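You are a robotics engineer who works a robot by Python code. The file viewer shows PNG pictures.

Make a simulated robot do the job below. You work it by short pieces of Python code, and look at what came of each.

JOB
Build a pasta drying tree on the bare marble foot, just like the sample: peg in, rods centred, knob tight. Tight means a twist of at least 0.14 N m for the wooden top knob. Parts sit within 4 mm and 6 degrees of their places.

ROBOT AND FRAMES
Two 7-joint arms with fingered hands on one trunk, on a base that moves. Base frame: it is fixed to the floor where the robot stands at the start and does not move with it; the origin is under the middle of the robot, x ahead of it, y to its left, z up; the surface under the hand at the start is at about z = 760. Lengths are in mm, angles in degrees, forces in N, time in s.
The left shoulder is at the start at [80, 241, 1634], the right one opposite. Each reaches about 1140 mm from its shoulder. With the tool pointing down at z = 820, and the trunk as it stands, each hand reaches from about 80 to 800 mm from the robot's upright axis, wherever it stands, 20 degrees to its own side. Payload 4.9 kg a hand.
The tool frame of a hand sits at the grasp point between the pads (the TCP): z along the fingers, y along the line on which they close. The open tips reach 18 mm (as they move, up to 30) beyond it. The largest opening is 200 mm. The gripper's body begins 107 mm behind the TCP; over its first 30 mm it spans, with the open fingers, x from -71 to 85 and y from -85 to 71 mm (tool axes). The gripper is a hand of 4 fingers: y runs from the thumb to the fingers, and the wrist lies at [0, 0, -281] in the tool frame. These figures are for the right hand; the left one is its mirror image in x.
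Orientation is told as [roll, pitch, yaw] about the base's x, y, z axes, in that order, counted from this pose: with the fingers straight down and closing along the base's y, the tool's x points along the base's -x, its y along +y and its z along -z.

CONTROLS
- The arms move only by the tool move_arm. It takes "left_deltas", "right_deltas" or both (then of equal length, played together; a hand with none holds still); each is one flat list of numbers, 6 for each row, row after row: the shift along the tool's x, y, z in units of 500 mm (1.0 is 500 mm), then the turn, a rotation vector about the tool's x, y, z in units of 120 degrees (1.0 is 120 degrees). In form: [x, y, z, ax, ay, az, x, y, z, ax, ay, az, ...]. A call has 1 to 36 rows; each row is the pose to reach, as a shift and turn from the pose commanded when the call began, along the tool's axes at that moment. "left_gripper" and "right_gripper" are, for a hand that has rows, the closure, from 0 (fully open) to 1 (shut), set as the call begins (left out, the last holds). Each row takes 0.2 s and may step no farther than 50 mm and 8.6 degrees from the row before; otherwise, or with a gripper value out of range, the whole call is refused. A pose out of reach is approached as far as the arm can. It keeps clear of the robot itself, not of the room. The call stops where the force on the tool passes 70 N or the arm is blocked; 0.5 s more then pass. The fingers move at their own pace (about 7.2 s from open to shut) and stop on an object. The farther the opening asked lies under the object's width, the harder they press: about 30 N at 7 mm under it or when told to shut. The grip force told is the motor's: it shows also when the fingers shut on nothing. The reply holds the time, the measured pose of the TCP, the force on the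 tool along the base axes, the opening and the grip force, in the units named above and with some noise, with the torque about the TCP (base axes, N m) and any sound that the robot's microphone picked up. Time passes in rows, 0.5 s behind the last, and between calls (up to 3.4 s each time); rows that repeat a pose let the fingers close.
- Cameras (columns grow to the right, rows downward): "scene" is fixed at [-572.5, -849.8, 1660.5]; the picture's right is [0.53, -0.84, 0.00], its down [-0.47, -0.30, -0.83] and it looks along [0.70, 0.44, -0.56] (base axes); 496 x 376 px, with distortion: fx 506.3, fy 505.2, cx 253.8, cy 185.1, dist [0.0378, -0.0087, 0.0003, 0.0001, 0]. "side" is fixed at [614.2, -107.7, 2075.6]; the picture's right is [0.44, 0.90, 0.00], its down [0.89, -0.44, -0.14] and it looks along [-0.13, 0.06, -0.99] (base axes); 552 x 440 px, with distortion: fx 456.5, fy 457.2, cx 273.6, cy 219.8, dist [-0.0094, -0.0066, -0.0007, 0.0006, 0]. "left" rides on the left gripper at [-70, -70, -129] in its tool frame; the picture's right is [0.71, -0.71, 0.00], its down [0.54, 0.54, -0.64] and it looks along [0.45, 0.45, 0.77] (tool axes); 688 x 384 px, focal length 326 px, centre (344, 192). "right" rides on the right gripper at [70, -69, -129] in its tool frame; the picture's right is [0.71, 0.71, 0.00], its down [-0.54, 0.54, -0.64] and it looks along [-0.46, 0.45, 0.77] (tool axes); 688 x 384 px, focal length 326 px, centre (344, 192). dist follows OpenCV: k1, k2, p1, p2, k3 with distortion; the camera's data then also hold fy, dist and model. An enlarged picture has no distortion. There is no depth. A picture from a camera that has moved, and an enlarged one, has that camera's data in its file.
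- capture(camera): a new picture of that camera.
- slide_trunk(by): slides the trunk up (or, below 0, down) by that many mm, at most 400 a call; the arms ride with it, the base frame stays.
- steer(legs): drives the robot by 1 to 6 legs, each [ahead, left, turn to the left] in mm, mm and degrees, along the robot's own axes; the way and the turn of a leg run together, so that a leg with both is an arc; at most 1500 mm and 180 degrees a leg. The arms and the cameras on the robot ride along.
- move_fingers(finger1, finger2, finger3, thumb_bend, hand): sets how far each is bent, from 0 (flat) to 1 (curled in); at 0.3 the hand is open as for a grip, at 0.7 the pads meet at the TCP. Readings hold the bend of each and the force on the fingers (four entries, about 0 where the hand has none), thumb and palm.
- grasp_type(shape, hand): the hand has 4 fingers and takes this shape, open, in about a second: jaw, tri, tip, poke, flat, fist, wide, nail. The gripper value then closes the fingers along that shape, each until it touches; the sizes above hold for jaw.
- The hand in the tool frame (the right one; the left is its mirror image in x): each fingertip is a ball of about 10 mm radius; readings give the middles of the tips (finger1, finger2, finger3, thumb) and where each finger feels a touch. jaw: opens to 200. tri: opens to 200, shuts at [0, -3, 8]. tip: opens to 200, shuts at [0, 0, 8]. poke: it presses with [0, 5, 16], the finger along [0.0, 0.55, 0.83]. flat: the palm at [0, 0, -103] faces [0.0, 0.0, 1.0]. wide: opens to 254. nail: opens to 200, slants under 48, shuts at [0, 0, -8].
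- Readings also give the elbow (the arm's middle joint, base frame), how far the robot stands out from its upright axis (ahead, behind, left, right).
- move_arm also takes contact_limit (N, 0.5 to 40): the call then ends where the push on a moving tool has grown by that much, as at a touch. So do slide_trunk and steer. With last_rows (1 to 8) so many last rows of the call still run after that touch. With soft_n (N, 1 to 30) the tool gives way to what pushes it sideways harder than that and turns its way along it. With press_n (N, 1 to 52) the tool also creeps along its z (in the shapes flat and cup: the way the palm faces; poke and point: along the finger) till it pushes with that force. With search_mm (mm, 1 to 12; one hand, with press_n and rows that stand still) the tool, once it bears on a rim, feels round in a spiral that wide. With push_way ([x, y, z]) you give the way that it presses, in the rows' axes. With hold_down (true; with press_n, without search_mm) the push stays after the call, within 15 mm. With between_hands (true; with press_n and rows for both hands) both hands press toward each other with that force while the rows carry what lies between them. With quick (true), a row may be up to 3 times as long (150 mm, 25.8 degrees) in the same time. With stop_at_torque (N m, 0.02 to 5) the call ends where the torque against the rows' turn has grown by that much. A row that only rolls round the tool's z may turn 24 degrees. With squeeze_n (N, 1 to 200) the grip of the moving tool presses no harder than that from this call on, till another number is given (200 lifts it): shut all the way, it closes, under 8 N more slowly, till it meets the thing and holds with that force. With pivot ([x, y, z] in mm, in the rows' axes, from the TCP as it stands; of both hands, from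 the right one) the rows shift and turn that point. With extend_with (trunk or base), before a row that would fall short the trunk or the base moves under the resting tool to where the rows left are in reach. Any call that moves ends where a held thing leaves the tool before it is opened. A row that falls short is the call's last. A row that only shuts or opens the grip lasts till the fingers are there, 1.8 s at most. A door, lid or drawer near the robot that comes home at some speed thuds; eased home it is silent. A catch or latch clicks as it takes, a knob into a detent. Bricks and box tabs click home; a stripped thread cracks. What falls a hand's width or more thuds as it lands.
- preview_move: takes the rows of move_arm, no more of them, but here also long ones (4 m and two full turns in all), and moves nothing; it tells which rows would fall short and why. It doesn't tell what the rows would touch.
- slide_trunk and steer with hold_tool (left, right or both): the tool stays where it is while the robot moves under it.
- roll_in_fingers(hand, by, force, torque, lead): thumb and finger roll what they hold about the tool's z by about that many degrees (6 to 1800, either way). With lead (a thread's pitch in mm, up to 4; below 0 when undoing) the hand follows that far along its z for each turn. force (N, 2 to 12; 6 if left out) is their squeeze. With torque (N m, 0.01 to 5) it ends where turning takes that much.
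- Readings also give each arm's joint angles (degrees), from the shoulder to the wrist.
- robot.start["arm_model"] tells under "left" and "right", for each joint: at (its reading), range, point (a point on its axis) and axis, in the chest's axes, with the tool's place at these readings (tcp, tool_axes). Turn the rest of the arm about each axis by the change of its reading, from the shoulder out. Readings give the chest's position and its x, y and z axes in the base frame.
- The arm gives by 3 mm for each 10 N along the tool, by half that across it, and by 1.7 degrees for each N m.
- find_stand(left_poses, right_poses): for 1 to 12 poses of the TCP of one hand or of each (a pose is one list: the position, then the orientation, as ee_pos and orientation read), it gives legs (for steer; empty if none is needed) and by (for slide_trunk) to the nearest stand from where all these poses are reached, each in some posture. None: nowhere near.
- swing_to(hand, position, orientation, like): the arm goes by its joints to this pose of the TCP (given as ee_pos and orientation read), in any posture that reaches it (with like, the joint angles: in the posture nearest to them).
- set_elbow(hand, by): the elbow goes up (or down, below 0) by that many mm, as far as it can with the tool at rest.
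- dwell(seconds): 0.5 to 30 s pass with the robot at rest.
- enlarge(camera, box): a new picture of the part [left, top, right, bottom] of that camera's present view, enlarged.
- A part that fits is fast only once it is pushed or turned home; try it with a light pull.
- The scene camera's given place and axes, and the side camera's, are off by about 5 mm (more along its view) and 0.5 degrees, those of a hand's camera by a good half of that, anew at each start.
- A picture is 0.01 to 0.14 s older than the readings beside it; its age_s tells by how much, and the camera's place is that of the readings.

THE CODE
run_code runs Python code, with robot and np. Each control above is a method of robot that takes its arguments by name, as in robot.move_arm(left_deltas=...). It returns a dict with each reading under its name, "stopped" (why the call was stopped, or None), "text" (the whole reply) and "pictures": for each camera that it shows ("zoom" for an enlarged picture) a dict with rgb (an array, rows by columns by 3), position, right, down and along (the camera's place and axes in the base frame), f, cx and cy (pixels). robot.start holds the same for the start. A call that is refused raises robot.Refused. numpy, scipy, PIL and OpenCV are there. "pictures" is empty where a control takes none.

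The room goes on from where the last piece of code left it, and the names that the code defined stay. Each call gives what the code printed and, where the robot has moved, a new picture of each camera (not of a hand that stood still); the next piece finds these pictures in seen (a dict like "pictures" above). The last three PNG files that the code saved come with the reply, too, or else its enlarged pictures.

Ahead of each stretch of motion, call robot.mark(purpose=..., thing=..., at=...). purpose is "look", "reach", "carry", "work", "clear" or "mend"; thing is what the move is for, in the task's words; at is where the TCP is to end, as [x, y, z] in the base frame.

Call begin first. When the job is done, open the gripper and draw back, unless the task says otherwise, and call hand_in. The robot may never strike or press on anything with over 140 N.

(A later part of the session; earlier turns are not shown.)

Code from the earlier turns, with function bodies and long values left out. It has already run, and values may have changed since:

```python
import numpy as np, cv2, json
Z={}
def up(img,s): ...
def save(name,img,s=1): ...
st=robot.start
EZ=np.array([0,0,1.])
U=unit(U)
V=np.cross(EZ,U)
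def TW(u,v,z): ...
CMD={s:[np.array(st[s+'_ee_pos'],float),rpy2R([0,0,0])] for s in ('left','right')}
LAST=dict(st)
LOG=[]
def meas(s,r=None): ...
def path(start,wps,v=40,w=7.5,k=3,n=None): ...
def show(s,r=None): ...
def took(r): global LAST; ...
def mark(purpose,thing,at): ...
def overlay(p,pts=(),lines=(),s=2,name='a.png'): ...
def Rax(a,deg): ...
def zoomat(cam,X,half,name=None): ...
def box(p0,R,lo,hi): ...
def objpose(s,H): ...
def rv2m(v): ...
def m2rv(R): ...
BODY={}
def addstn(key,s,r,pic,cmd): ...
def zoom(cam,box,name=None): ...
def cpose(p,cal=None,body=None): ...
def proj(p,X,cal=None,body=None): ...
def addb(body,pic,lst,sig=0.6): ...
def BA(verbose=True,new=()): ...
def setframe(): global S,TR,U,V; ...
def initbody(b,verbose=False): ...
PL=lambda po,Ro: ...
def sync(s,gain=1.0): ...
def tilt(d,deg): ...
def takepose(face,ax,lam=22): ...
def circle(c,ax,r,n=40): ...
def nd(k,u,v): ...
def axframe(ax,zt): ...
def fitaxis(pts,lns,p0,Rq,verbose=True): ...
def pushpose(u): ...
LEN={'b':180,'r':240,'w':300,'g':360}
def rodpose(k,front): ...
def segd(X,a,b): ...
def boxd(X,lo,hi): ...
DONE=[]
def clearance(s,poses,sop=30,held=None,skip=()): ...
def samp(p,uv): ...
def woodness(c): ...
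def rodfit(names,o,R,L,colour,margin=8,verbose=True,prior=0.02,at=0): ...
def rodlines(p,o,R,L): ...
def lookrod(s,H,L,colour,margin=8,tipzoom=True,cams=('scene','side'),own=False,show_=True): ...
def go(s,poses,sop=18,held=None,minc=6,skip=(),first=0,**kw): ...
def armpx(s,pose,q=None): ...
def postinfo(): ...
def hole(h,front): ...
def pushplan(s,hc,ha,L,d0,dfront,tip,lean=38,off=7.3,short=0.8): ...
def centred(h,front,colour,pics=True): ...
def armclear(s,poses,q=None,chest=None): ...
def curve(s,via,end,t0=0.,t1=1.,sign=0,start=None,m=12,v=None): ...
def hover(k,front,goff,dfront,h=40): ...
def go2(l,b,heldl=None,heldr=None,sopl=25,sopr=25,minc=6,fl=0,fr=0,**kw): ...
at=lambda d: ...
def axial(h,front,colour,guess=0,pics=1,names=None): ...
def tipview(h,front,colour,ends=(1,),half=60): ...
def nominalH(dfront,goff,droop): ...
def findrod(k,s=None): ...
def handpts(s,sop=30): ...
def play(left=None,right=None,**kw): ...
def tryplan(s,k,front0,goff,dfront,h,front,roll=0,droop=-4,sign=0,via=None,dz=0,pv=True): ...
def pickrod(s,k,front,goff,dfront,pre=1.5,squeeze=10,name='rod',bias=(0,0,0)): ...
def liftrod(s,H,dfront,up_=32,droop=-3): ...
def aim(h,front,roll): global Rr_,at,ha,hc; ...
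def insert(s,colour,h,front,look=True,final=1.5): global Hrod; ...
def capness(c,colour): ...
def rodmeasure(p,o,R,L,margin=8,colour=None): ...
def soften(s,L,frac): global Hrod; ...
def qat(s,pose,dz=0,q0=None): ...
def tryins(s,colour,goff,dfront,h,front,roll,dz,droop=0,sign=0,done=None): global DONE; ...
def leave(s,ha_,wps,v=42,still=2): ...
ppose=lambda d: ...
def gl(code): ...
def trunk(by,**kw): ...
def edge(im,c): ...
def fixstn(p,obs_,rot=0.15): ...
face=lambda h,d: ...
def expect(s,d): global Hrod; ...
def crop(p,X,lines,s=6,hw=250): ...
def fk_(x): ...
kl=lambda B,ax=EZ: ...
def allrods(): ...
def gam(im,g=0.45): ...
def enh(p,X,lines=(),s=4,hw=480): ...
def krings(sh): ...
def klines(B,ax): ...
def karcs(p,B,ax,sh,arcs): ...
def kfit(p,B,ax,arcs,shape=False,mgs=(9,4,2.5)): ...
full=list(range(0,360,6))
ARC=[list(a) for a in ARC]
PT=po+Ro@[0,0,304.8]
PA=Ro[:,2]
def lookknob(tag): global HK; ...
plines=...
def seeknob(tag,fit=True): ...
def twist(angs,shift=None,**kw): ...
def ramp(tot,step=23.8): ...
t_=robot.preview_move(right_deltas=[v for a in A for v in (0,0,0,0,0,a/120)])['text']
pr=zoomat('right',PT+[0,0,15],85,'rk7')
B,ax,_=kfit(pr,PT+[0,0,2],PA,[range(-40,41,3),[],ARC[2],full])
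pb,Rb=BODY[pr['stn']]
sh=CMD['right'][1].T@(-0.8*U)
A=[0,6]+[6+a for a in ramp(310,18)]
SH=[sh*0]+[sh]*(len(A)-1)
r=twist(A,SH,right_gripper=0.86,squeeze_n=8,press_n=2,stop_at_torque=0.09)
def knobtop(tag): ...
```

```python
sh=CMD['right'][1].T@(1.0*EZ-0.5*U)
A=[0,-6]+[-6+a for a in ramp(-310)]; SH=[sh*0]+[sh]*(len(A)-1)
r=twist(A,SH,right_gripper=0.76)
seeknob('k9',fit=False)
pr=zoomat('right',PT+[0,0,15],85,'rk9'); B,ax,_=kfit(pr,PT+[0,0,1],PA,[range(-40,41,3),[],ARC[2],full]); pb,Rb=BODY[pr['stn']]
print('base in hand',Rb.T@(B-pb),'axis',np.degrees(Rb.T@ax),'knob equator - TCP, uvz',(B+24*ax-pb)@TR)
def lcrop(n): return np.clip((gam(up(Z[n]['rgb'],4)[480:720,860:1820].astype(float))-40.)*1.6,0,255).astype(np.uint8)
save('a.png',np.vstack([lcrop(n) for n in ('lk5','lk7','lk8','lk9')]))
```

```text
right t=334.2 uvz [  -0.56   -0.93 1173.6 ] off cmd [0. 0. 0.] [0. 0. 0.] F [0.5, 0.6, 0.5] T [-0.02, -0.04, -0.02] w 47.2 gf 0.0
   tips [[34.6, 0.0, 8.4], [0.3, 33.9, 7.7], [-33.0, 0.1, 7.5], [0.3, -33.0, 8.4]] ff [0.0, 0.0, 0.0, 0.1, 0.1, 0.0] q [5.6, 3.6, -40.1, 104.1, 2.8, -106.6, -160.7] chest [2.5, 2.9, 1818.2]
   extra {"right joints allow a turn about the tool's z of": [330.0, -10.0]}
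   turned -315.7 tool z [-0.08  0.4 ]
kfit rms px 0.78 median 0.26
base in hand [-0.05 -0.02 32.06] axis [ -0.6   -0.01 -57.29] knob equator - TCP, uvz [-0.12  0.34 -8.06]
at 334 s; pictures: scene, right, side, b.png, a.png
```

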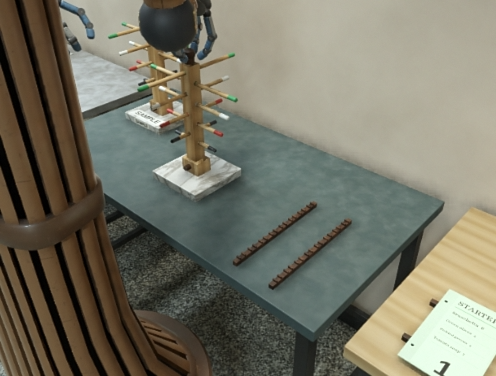

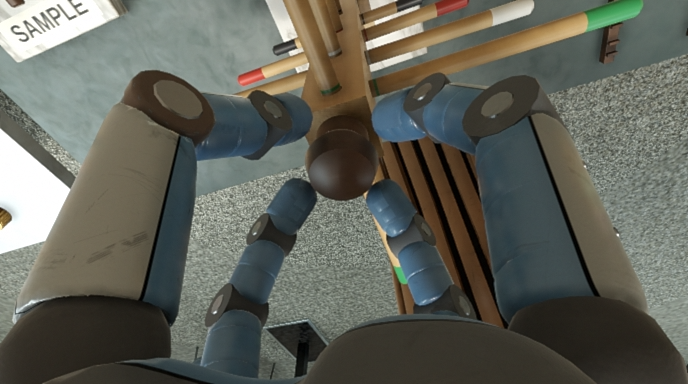

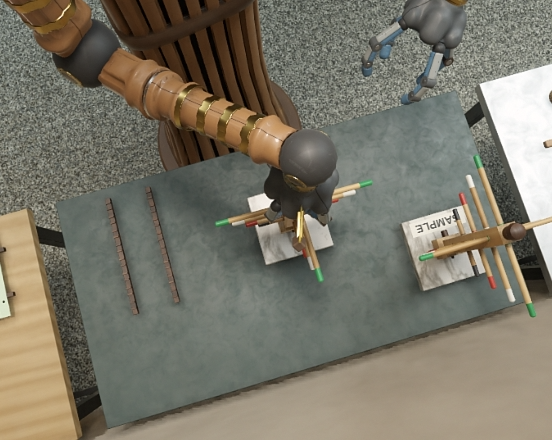

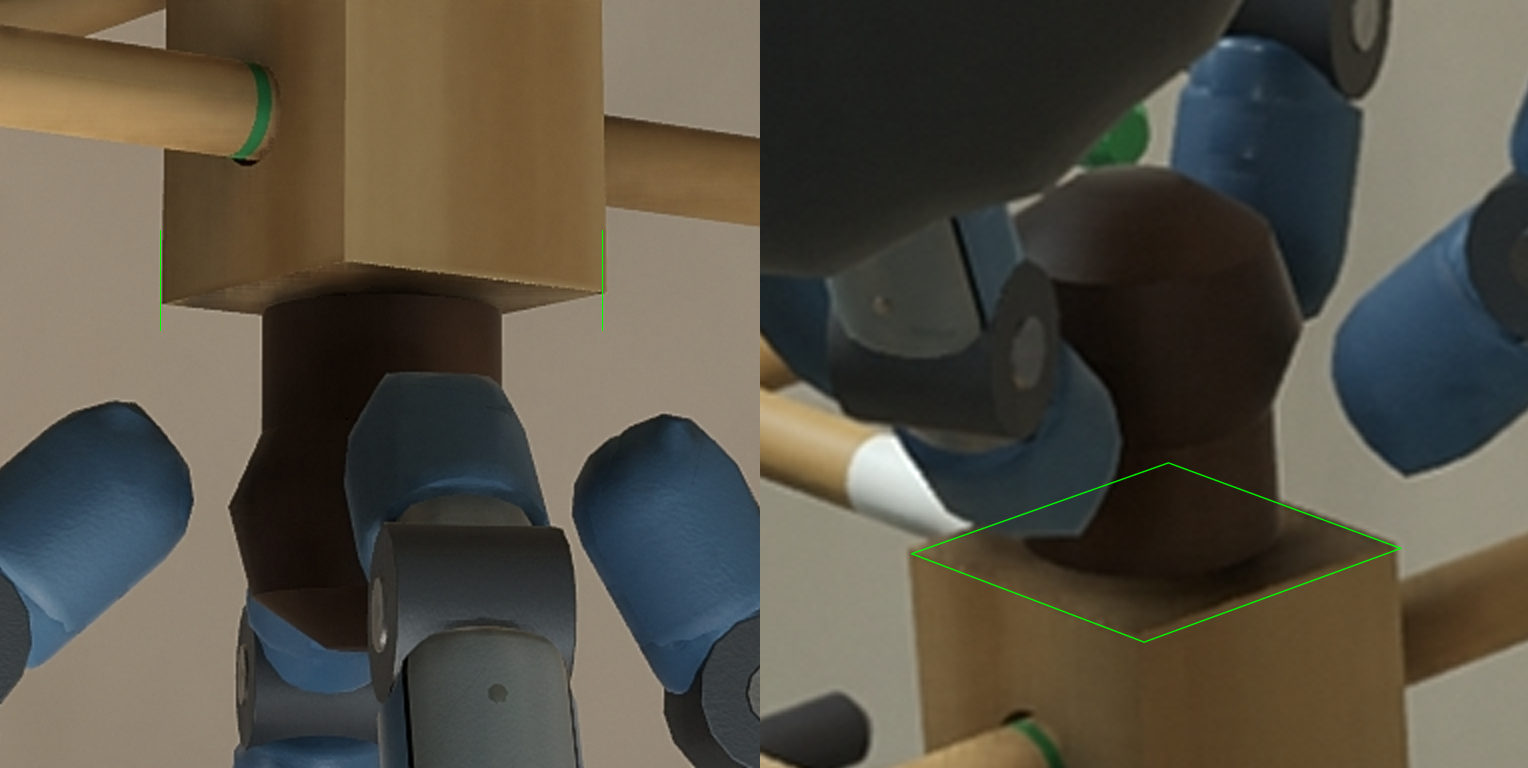

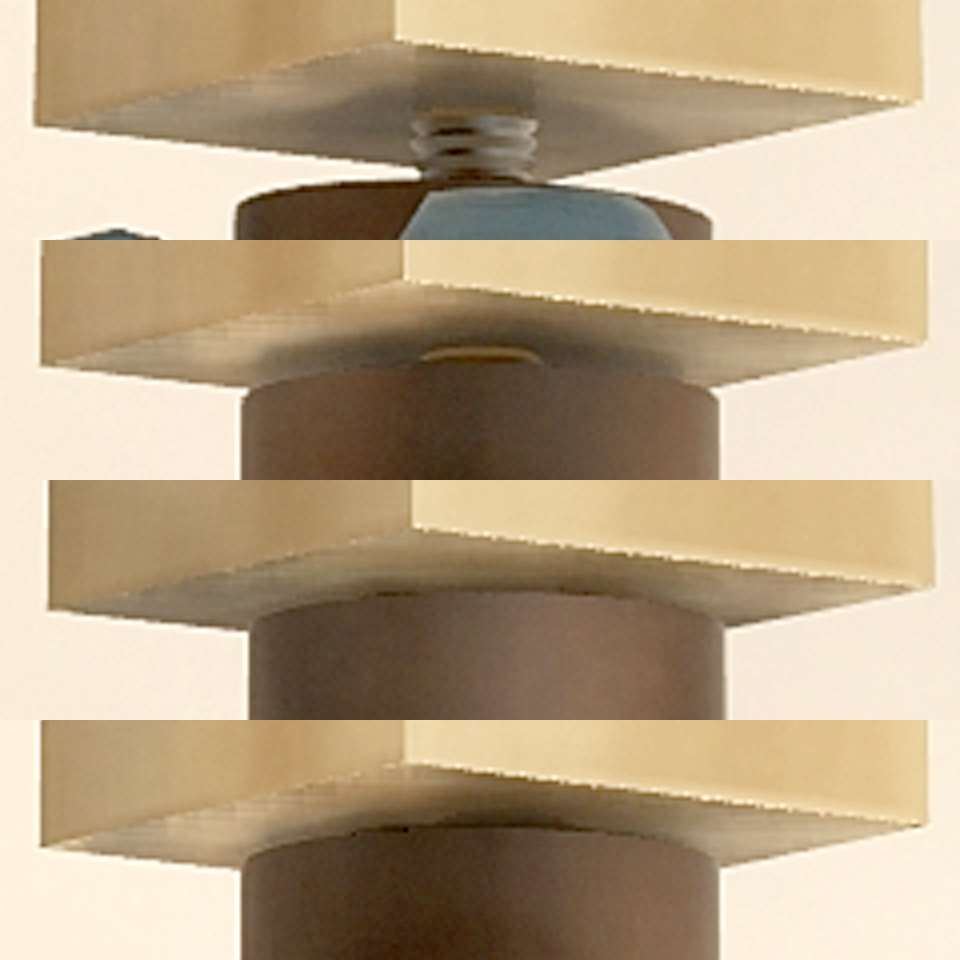

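```python
A=[0]+ramp(318,21)
r=twist(A,right_gripper=0.86,squeeze_n=8,press_n=2,stop_at_torque=0.09)
if not r['stopped'] and abs(r['right_ft_torque'][2])<0.07:
    sh=CMD['right'][1].T@(1.5*EZ)
    A=[0,-6]+[-6+a for a in ramp(-304)]; SH=[sh*0]+[sh]*(len(A)-1)
    r=twist(A,SH,right_gripper=0.76)
    pr=zoomat('right',PT+[0,0,15],85,'rk10'); B,ax,_=kfit(pr,PT+[0,0,.6],PA,[range(-40,41,3),[],ARC[2],full]); pb,Rb=BODY[pr['stn']]
    print('base in hand',Rb.T@(B-pb),'axis',np.degrees(Rb.T@ax),'knob equator - TCP, uvz',(B+24*ax-pb)@TR)
seeknob('k10',fit=False)
save('a.png',np.vstack([lcrop(n) for n in ('lk7','lk9','lk10')]))
```

```text
right t=340.9 uvz [   1.26   -0.32 1161.3 ] off cmd [0. 0. 0.] [0. 0. 0.] F [0.0, -1.7, 1.7] T [-0.02, -0.04, 0.05] w 35.0 gf 5.8
   tips [[21.0, -0.5, 5.9], [-0.1, 20.9, 6.2], [-22.9, -0.1, 5.7], [-0.2, -23.2, 5.6]] ff [4.6, 3.8, 4.2, 0.1, 3.7, 0.0] q [-9.6, 3.0, -24.1, 102.4, 1.5, -105.0, 156.5] chest [2.2, 2.7, 1818.2]
   extra {'right_touch': [[13.6, -0.4, 4.3], [0.1, 15.0, 3.7], [-16.3, -1.2, 3.4], [0.3, -16.9, 4.1]], "right joints allow a turn about the tool's z of": [10.0, -330.0]}
   turned 317.2 tool z [-0.09  0.04]
right t=345.8 uvz [  -0.27   -0.88 1162.1 ] off cmd [0. 0. 0.] [0. 0. 0.] F [0.5, -0.3, 0.0] T [0.0, -0.01, 0.03] w 47.9 gf 0.0
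   tips [[33.3, 0.5, 7.8], [0.2, 32.6, 8.0], [-33.3, 0.1, 9.0], [0.3, -32.1, 8.4]] ff [0.0, 0.0, 0.0, 0.1, 0.1, 0.1] q [-2.0, 3.0, -31.9, 102.7, 2.0, -105.0, -153.7] chest [3.2, 3.0, 1818.1]
   extra {"right joints allow a turn about the tool's z of": [320.0, -20.0]}
   turned -310.2 tool z [-0.09  0.29]
kfit rms px 0.73 median 0.3
base in hand [-0.07  0.44 21.32] axis [ -0.75   0.11 -57.29] knob equator - TCP, uvz [-0.58  0.21  2.68]
at 346 s; pictures: scene, right, side, b.png, a.png
```

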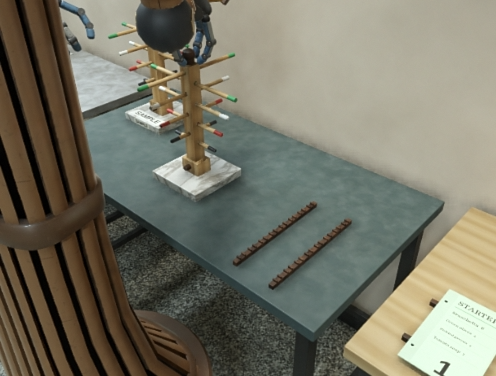

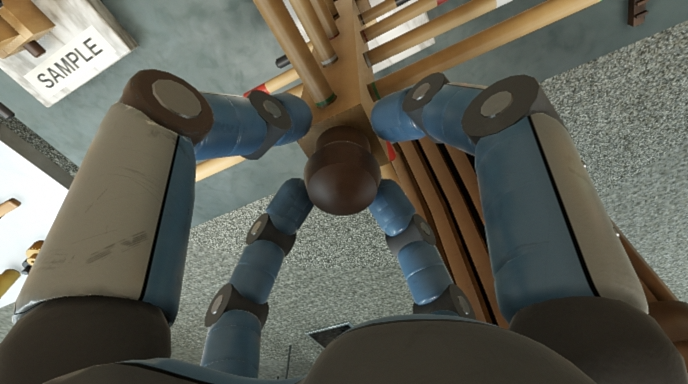

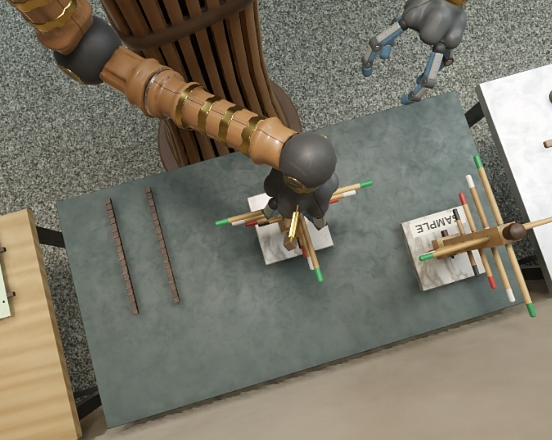

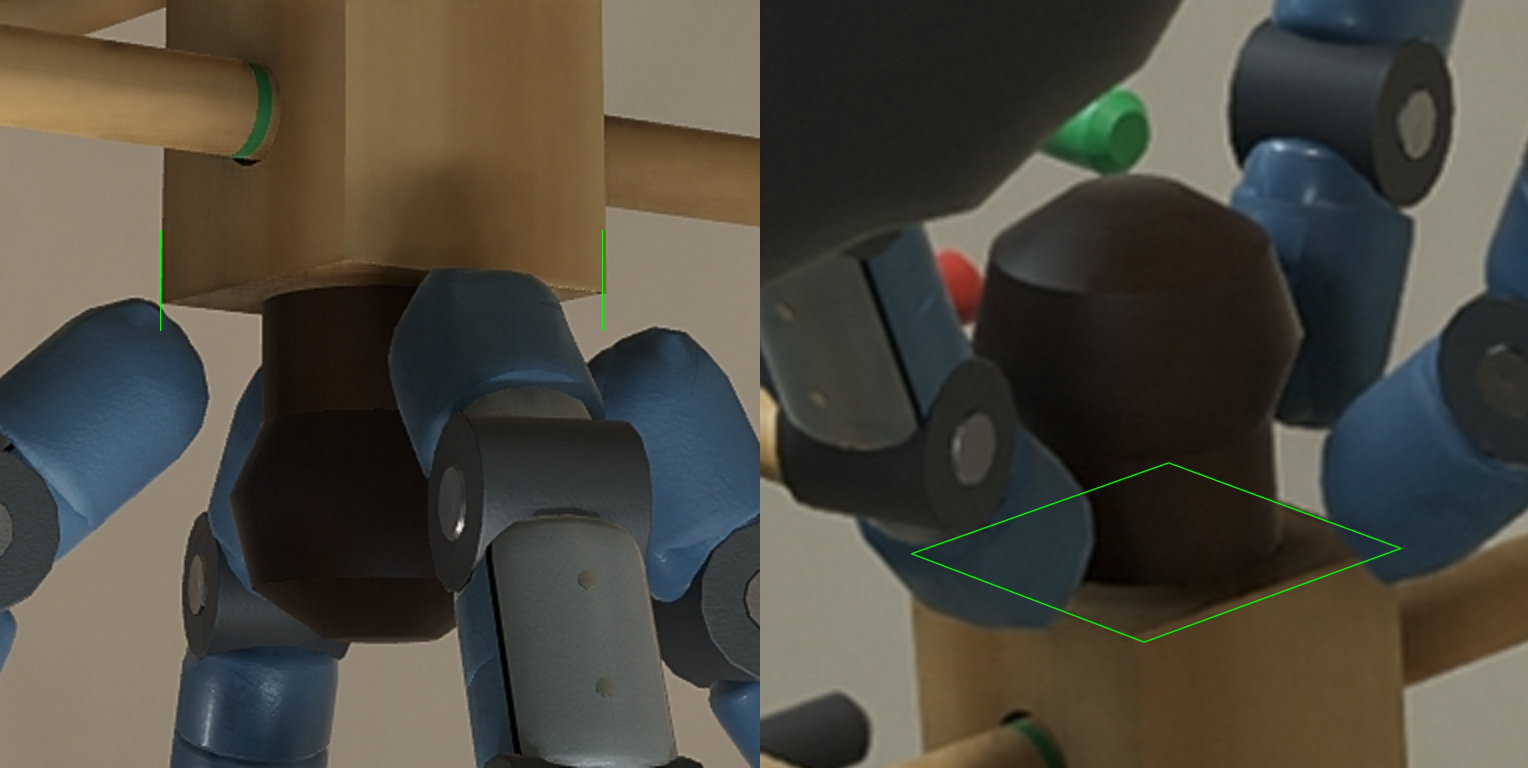

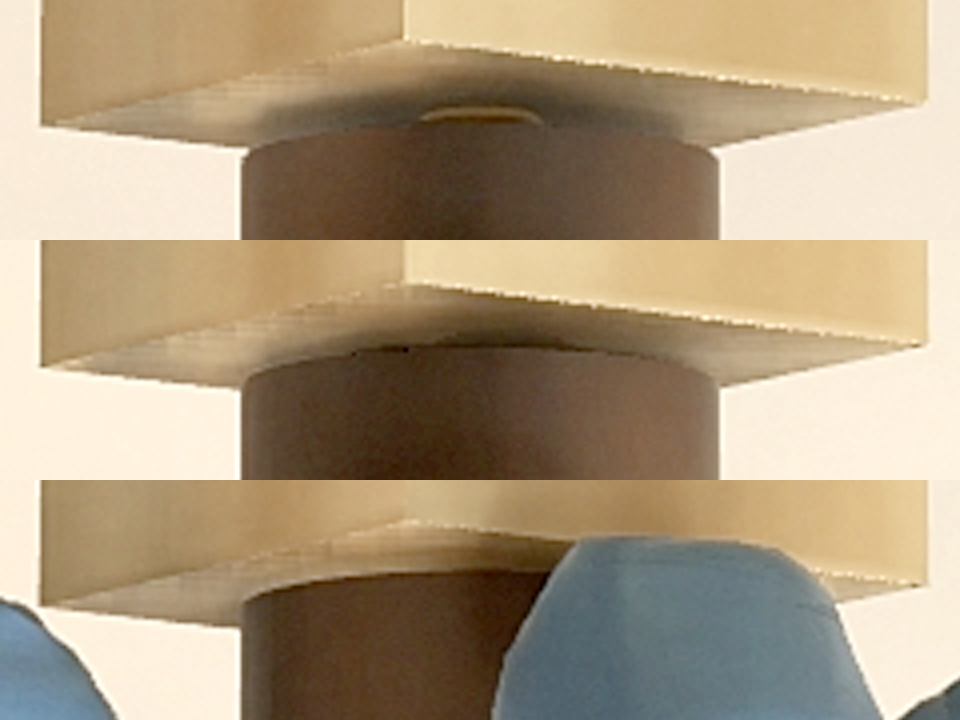

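```python
d=[0,10,20,22,22,22,22,20,15,10]+[6]*25
A=list(np.cumsum(d)); print(len(A),A[-1])
mark('work','knob',PT+[0,0,22])
r=twist(A,right_gripper=0.92,squeeze_n=12,stop_at_torque=0.14)
seeknob('k11',fit=False)
save('a.png',np.vstack([lcrop(n) for n in ('lk9','lk10','lk11')]))
```

```text
35 313
STOPPED: stopped in row 12 (right hand): the torque grew by the amount asked; the commanded pose is now the measured one
right t=349.2 uvz [  -2.06   -0.48 1160.  ] off cmd [0. 0. 0.] [0. 0. 0.] F [-0.4, 0.5, 1.0] T [-0.04, 0.0, 0.19] w 30.5 gf 11.9
   tips [[20.3, -0.8, 6.8], [1.1, 22.0, 7.3], [-21.5, 0.9, 6.9], [-0.9, -22.2, 6.1]] ff [7.9, 9.6, 10.1, 0.1, 9.7, 0.0] q [-8.7, 2.9, -25.0, 102.4, 1.6, -105.2, 9.7] chest [3.2, 3.2, 1818.1]
   extra {'right_touch': [[14.3, -0.2, 5.3], [-0.3, 14.6, 5.8], [-16.3, -1.0, 5.3], [0.1, -14.8, 6.0]], "right joints allow a turn about the tool's z of": [160.0, -180.0], 'stopped in row 12 (right hand)': 'the torque grew by the amount asked; the commanded pose is now the measured one'}
   turned 163.4 tool z [-0.36 -0.  ]
at 349 s; pictures: scene, right, side, b.png, a.png
```

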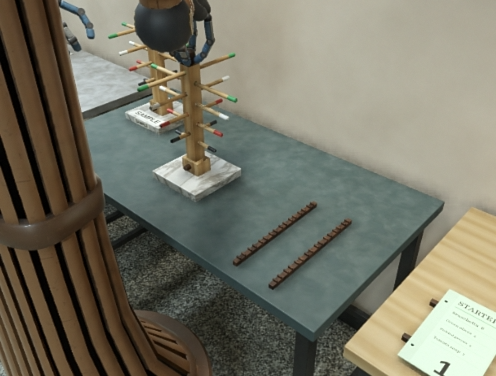

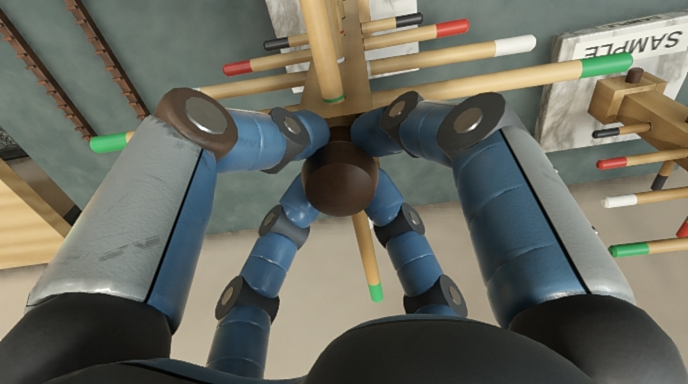

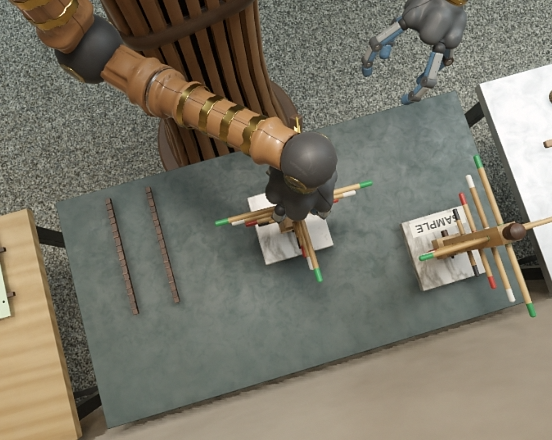

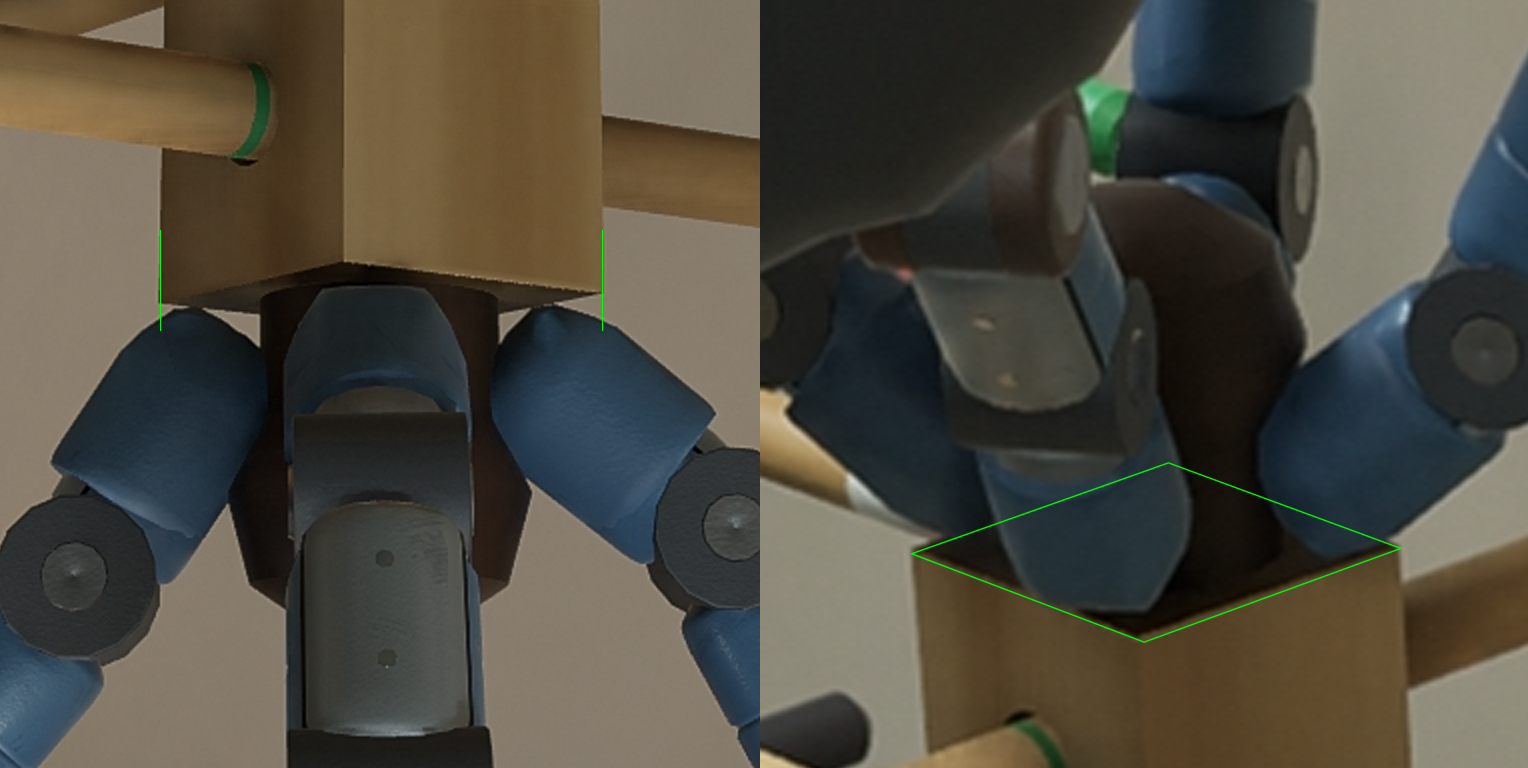

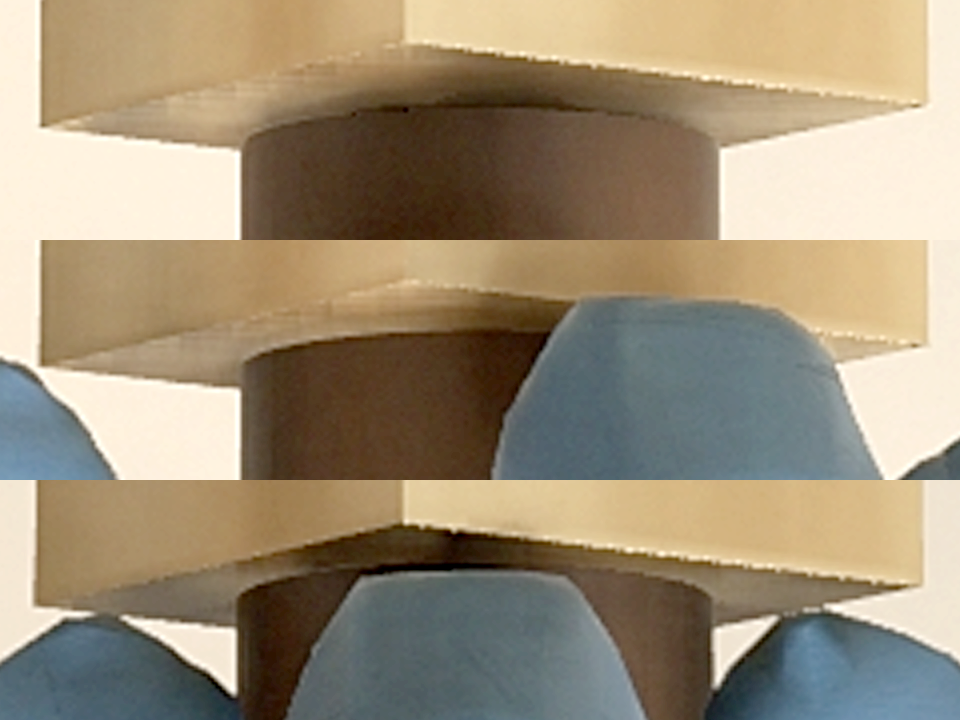

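```python
r=twist([1.5,3,4.5,6],stop_at_torque=0.06)
print([k for k in r if 'sound' in k or 'hear' in k]); print(r['text'][-400:])
```

```text
STOPPED: stopped in row 4 (right hand): the torque grew by the amount asked; the commanded pose is now the measured one
right t=350.7 uvz [  -2.4    -0.84 1159.8 ] off cmd [0. 0. 0.] [0. 0. 0.] F [-1.4, -0.3, 0.3] T [0.03, -0.05, 0.23] w 30.3 gf 11.4
   tips [[21.0, 0.6, 5.3], [-0.3, 22.3, 7.1], [-22.7, -6.7, 5.5], [-0.9, -22.2, 6.1]] ff [6.8, 11.8, 7.5, 0.0, 8.8, 0.0] q [-8.9, 2.9, -24.9, 102.4, 1.3, -105.1, 13.9] chest [3.0, 3.0, 1818.1]
   extra {'right_touch': [[14.4, 1.2, 5.0], [-2.4, 15.0, 6.3], [-14.6, -5.4, 4.9], [0.5, -14.6, 6.6]], "right joints allow a turn about the tool's z of": [150.0, -180.0], 'stopped in row 4 (right hand)': 'the torque grew by the amount asked; the commanded pose is now the measured one'}
   turned 4.2 tool z [-0.12 -0.19]
[]
ts allow a turn about the tool's z of: [150.0, -180.0]
trunk travel left (down, up): [-837.0, 3.0]
robot x, y, heading: [2.1, 2.0, 0.3]
stands out: [554.0, 300.0, 608.0, 327.0]
chest position: [3.0, 3.0, 1818.1]
chest axes: [[1.0, 0.0, -0.0015], [0.0, 1.0, -0.0019], [0.0015, 0.0019, 1.0]]
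stopped in row 4 (right hand): the torque grew by the amount asked; the commanded pose is now the measured one
at 351 s; pictures: scene, right, side
```

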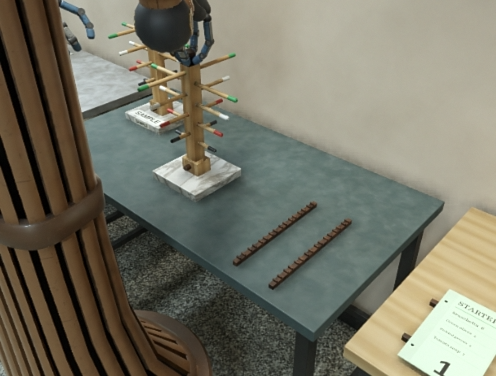

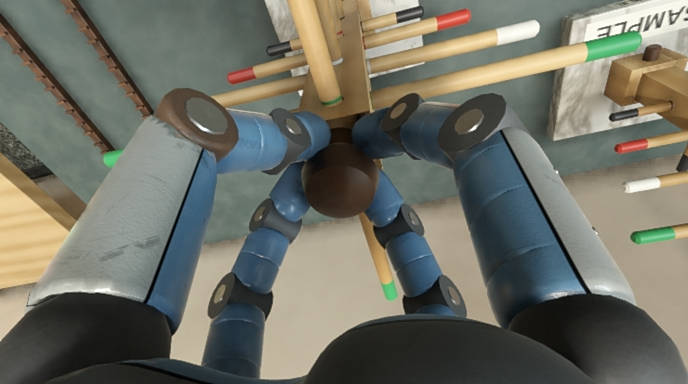

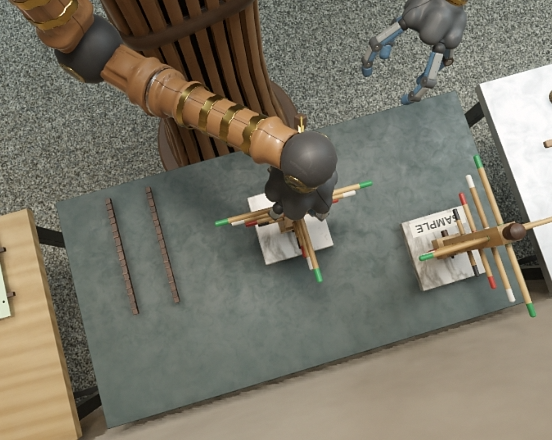

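```python
ps_,Rs_=CMD['right']; p1=ps_+[0,0,52]+2*U
eR=Rax(V,-22)@Rs_; eP=TW(-70,-390,1200); print(eR[:,2]@TR)
l=[(ps_,Rs_)]+path([ps_,Rs_],[(p1,Rs_,14)]+curve('right',TW(-10,-80,1235),(eP,eR),start=(p1,Rs_),m=10,t0=.05,t1=.7),v=42,k=2.5)
armclear('right',l); 
Hp=handpts('right',38); print('knob clearance',[round(float((segd(p_+Hp[:,:3]@R_.T,PT+[0,0,20],PT+[0,0,25])-19-Hp[:,3]).min())) for p_,R_ in l[:10]])
mark('clear','knob',eP)
r=go('right',l,sop=38,first=3,minc=4,right_gripper=0.70,squeeze_n=200)
seeknob('k12',fit=False)
p=zoomat('scene',TW(60,120,980),330); save('a.png',up(p['rgb'],2))
p=zoomat('left',TW(0,0,990),420); save('c.png',up(p['rgb'][::-1,::-1].copy(),2))
```

```text
[ 0.37 -0.   -0.93]
right arm {} q end [ -2. -38.  17. 135.  11. -77. -30.] min j6 -111.0 j7 -30.0 14.0 min j4 102.0
knob clearance [8, 8, 8, 9, 15, 18, 20, 39, 71, 102]
clear {'post': (13, 0), 'rods': (42, 0)}
right t=356.2 uvz [ -71.45 -389.9  1197.3 ] off cmd [-1.42  0.34 -2.7 ] [ 0.14 -0.25 -0.38] F [-0.3, 0.5, 1.0] T [0.02, 0.01, 0.0] w 61.0 gf 0.1
   tips [[40.5, 0.1, 7.6], [0.0, 39.8, 8.3], [-38.6, 0.5, 7.5], [0.6, -40.2, 8.4]] ff [0.0, 0.0, 0.0, 0.1, 0.0, 0.0] q [-1.4, -38.7, 16.1, 135.1, 10.1, -75.3, -29.8] chest [0.3, 1.5, 1818.7]
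   extra {"right joints allow a turn about the tool's z of": [30.0, -210.0]}
at 356 s; pictures: scene, right, side, b.png, a.png, c.png
```

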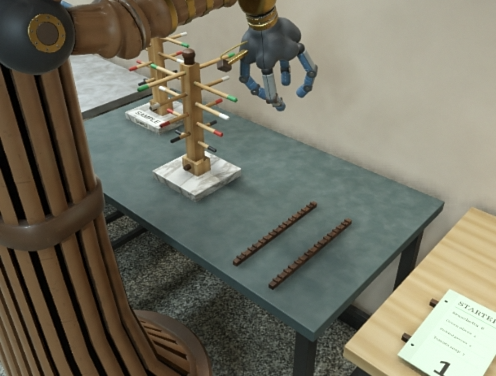

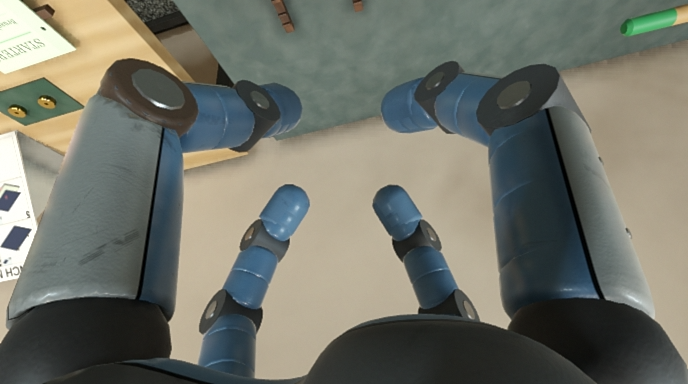

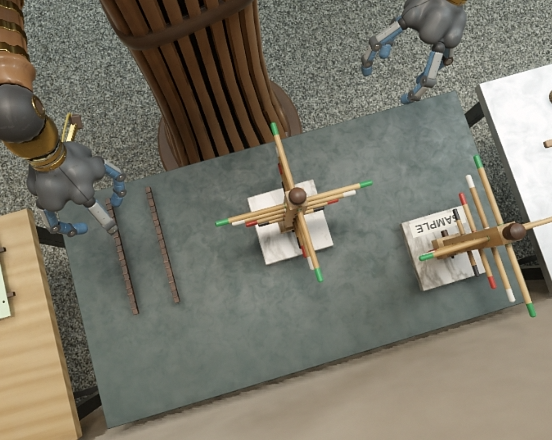

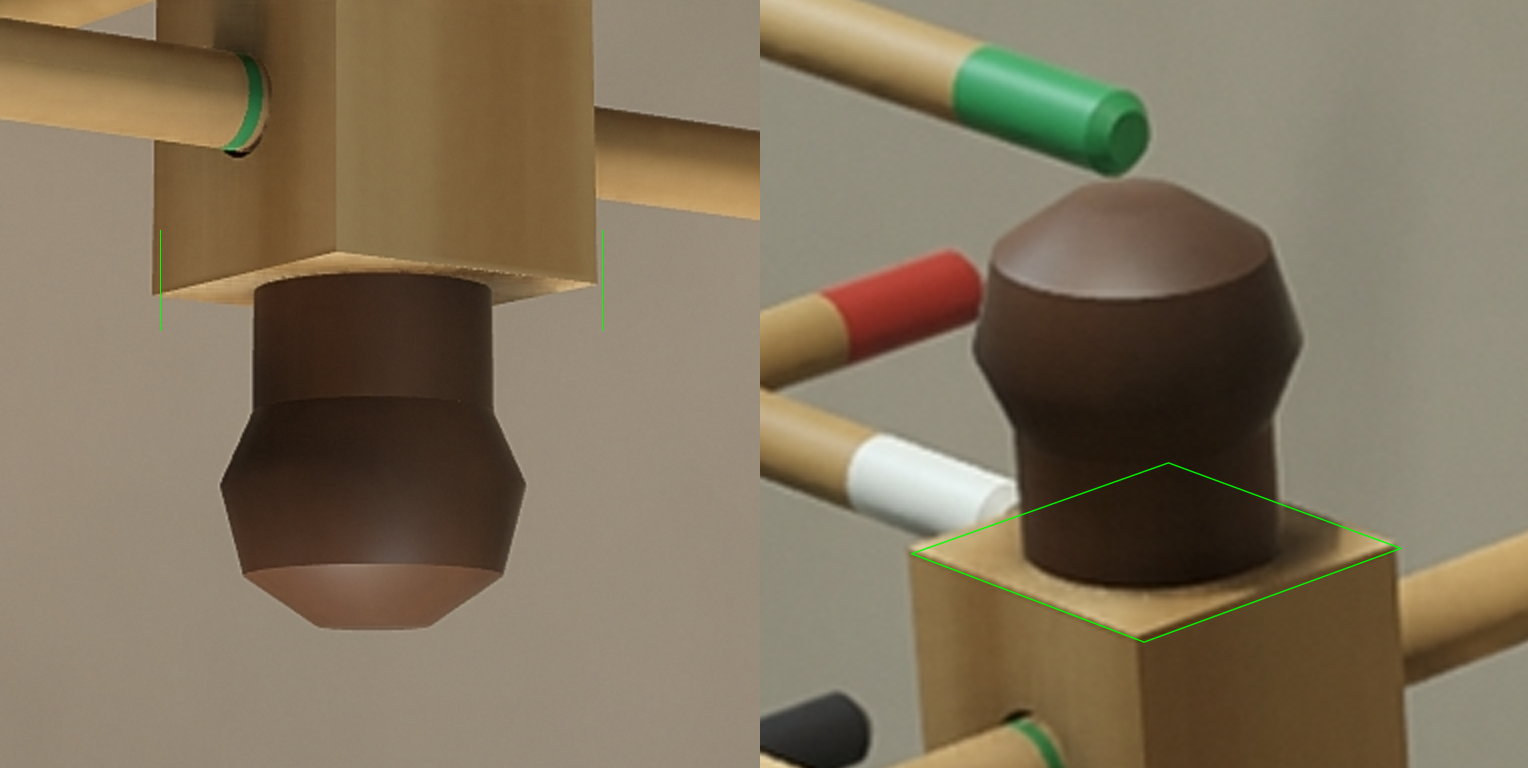

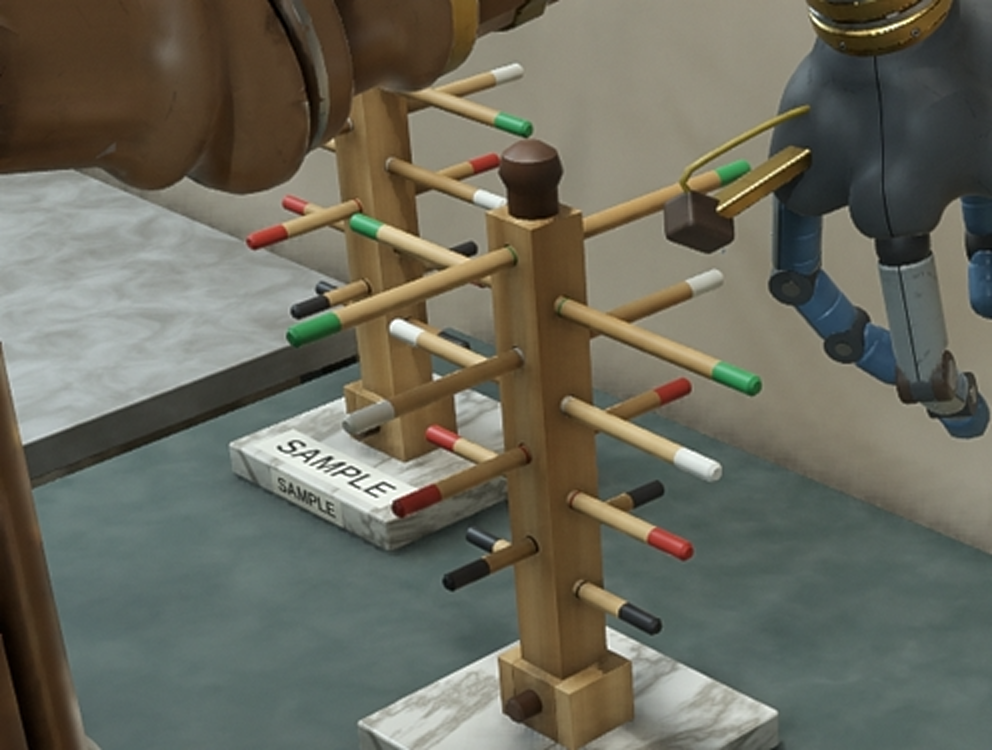

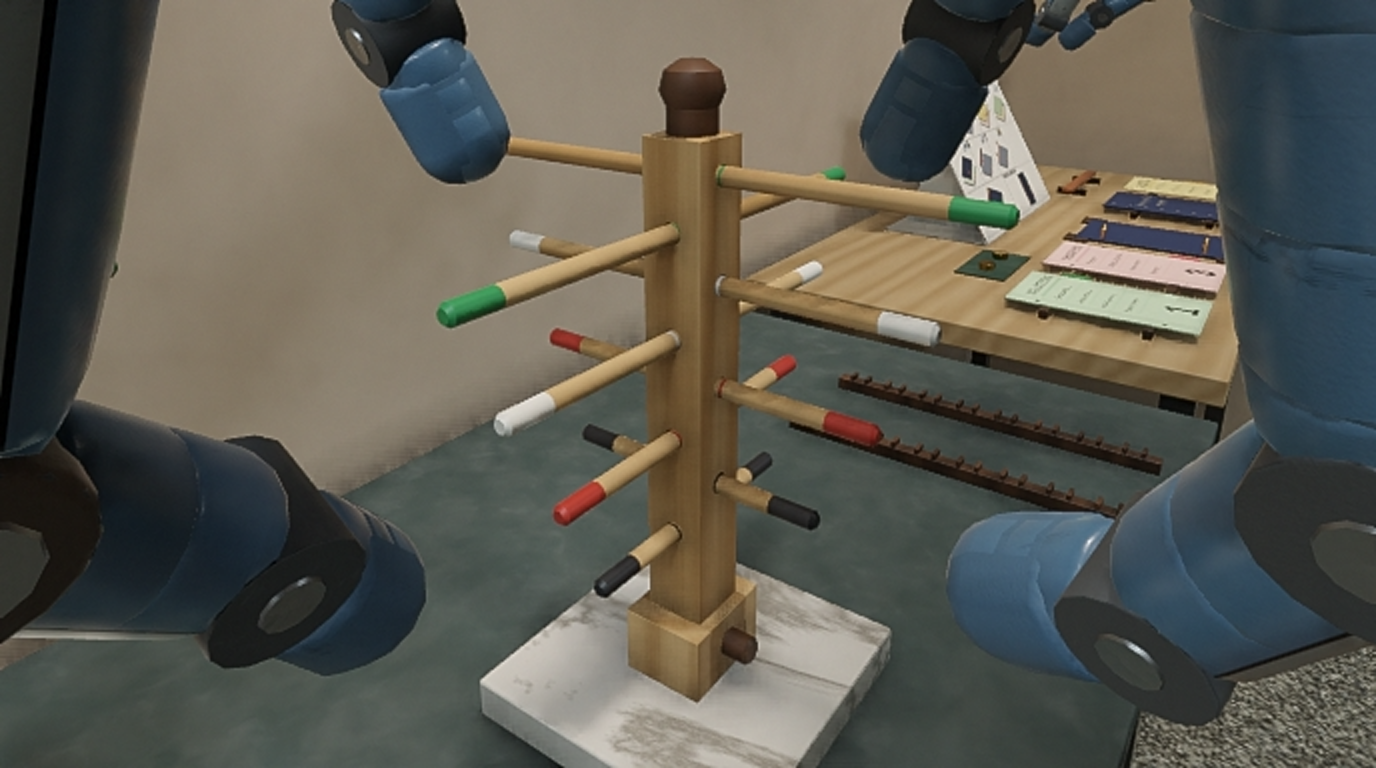

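```python
for c_2,d_,h_ in sorted(DONE,key=lambda t:t[2]):
    f_=U if d_=='U' else V; zoomat('scene',hole(h_,f_)[0],LEN[c_2]/2+20,'cfin'); axial(h_,f_,c_2,0,pics=0,names=['cfin'])
ims=[]
for c_2,d_,h_ in sorted(DONE,key=lambda t:t[2]): ims.append(cv2.resize(tipview(h_,U if d_=='U' else V,c_2,(1,-1)),None,fx=.5,fy=.5,interpolation=cv2.INTER_AREA))
save('a.png',np.vstack([np.hstack(ims[:4]),np.hstack(ims[4:])]))
X=TW(-20,0,812); a1=crop(zoomat('scene',X,70),X,[],3,300); a2=crop(zoomat('left',X,90),X,[],2,300)[::-1,::-1]; a3=crop(zoomat('side',TW(0,0,812),80),TW(0,0,812),[],2,300)
save('b.png',np.hstack([a1,a2,a3]))
save('c.png',np.hstack([st['pictures']['side']['rgb'],robot.capture(camera='side')['pictures']['side']['rgb']]))
print({k:v for l_ in LOG for k,v in l_.items() if any(w in (k+str(v)).lower() for w in ('thud','crack','sound','click','heard')) and k!='text'})
```

```text
b 60 past the middle by -1.9 tilt [0.24 0.21] {'cfin': (8, 1)} cost 1.5
b 92 past the middle by 1.33 tilt [0.1  1.33] {'cfin': (17, 2)} cost 2.5
r 124 past the middle by -1.79 tilt [-0.26  0.33] {'cfin': (52, 2)} cost 1.2
r 156 past the middle by -1.02 tilt [0.08 0.98] {'cfin': (71, 2)} cost 3.3
w 188 past the middle by -0.31 tilt [-0.28  1.63] {'cfin': (83, 2)} cost 2.2
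w 220 past the middle by 0.88 tilt [0.01 0.53] {'cfin': (91, 2)} cost 1.7
g 252 past the middle by -0.09 tilt [0.37 0.23] {'cfin': (75, 1)} cost 1.7
g 284 past the middle by -0.13 tilt [ 0.05 -0.11] {'cfin': (109, 2)} cost 0.5
{}
at 356 s; pictures: a.png, b.png, c.png
```

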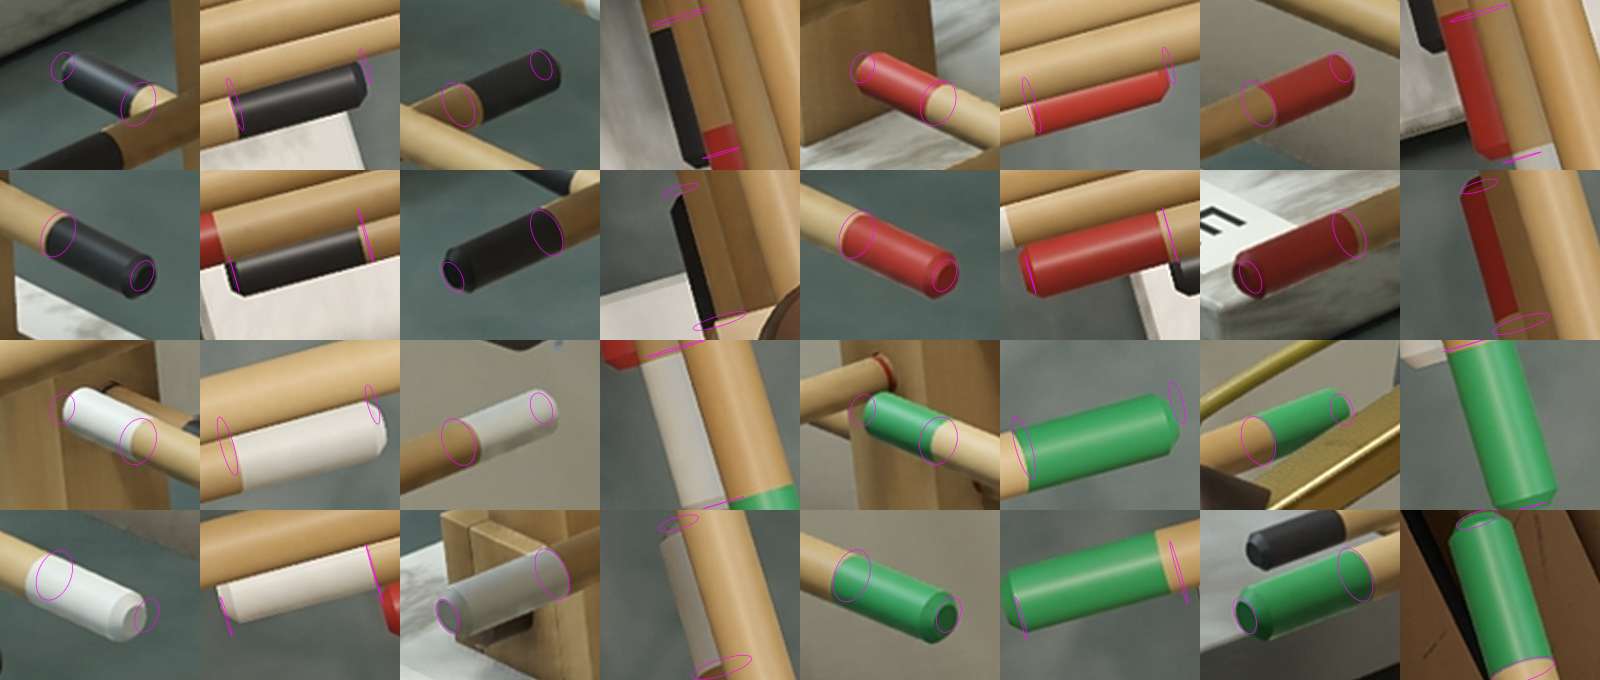

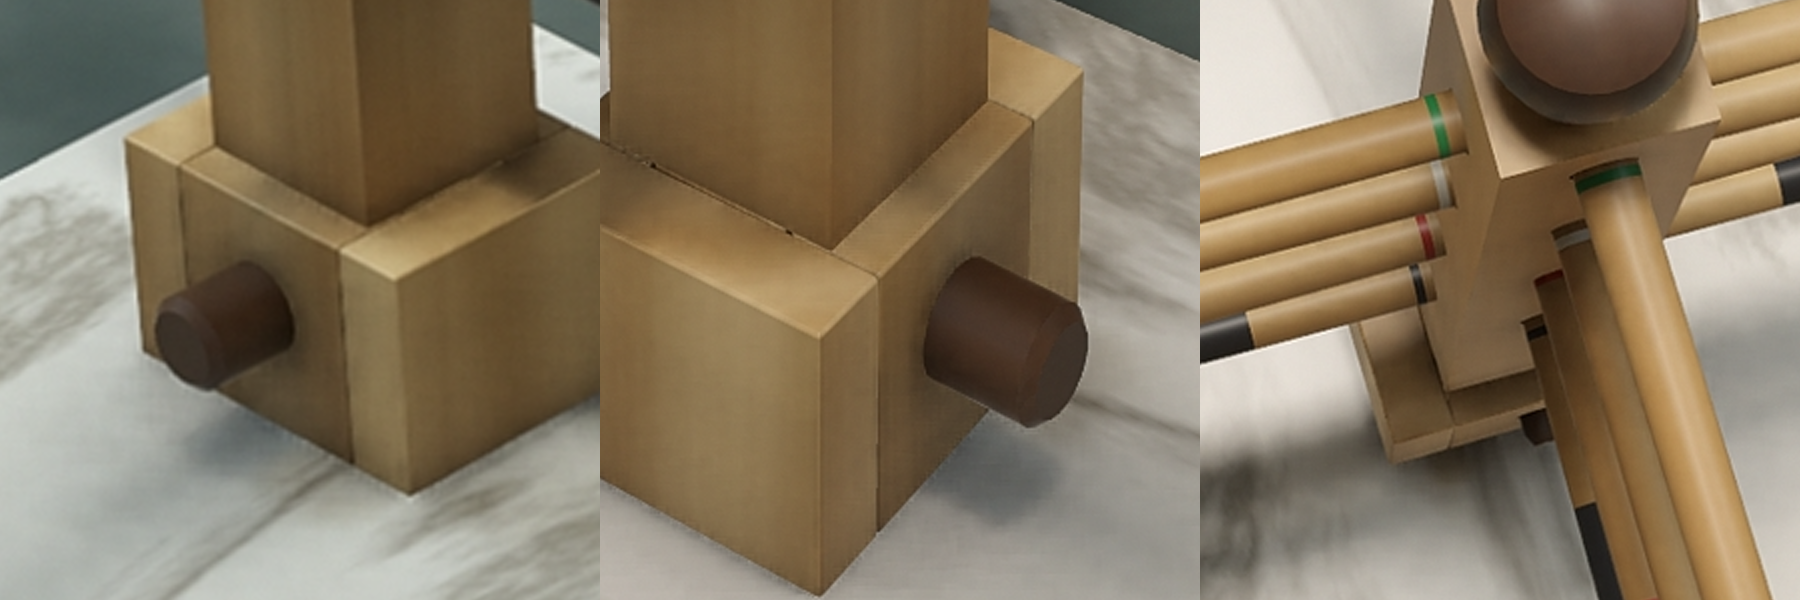

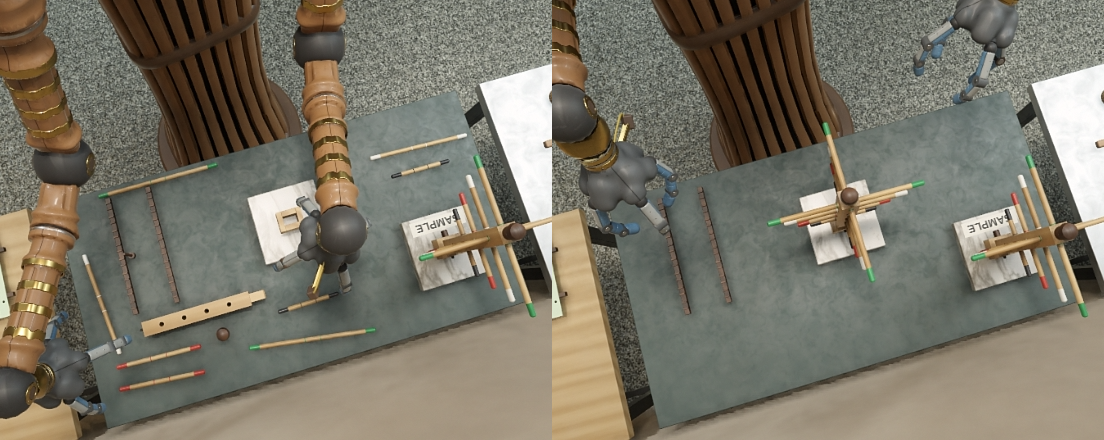

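Request:
hand_in()

```text
Handed in.
```

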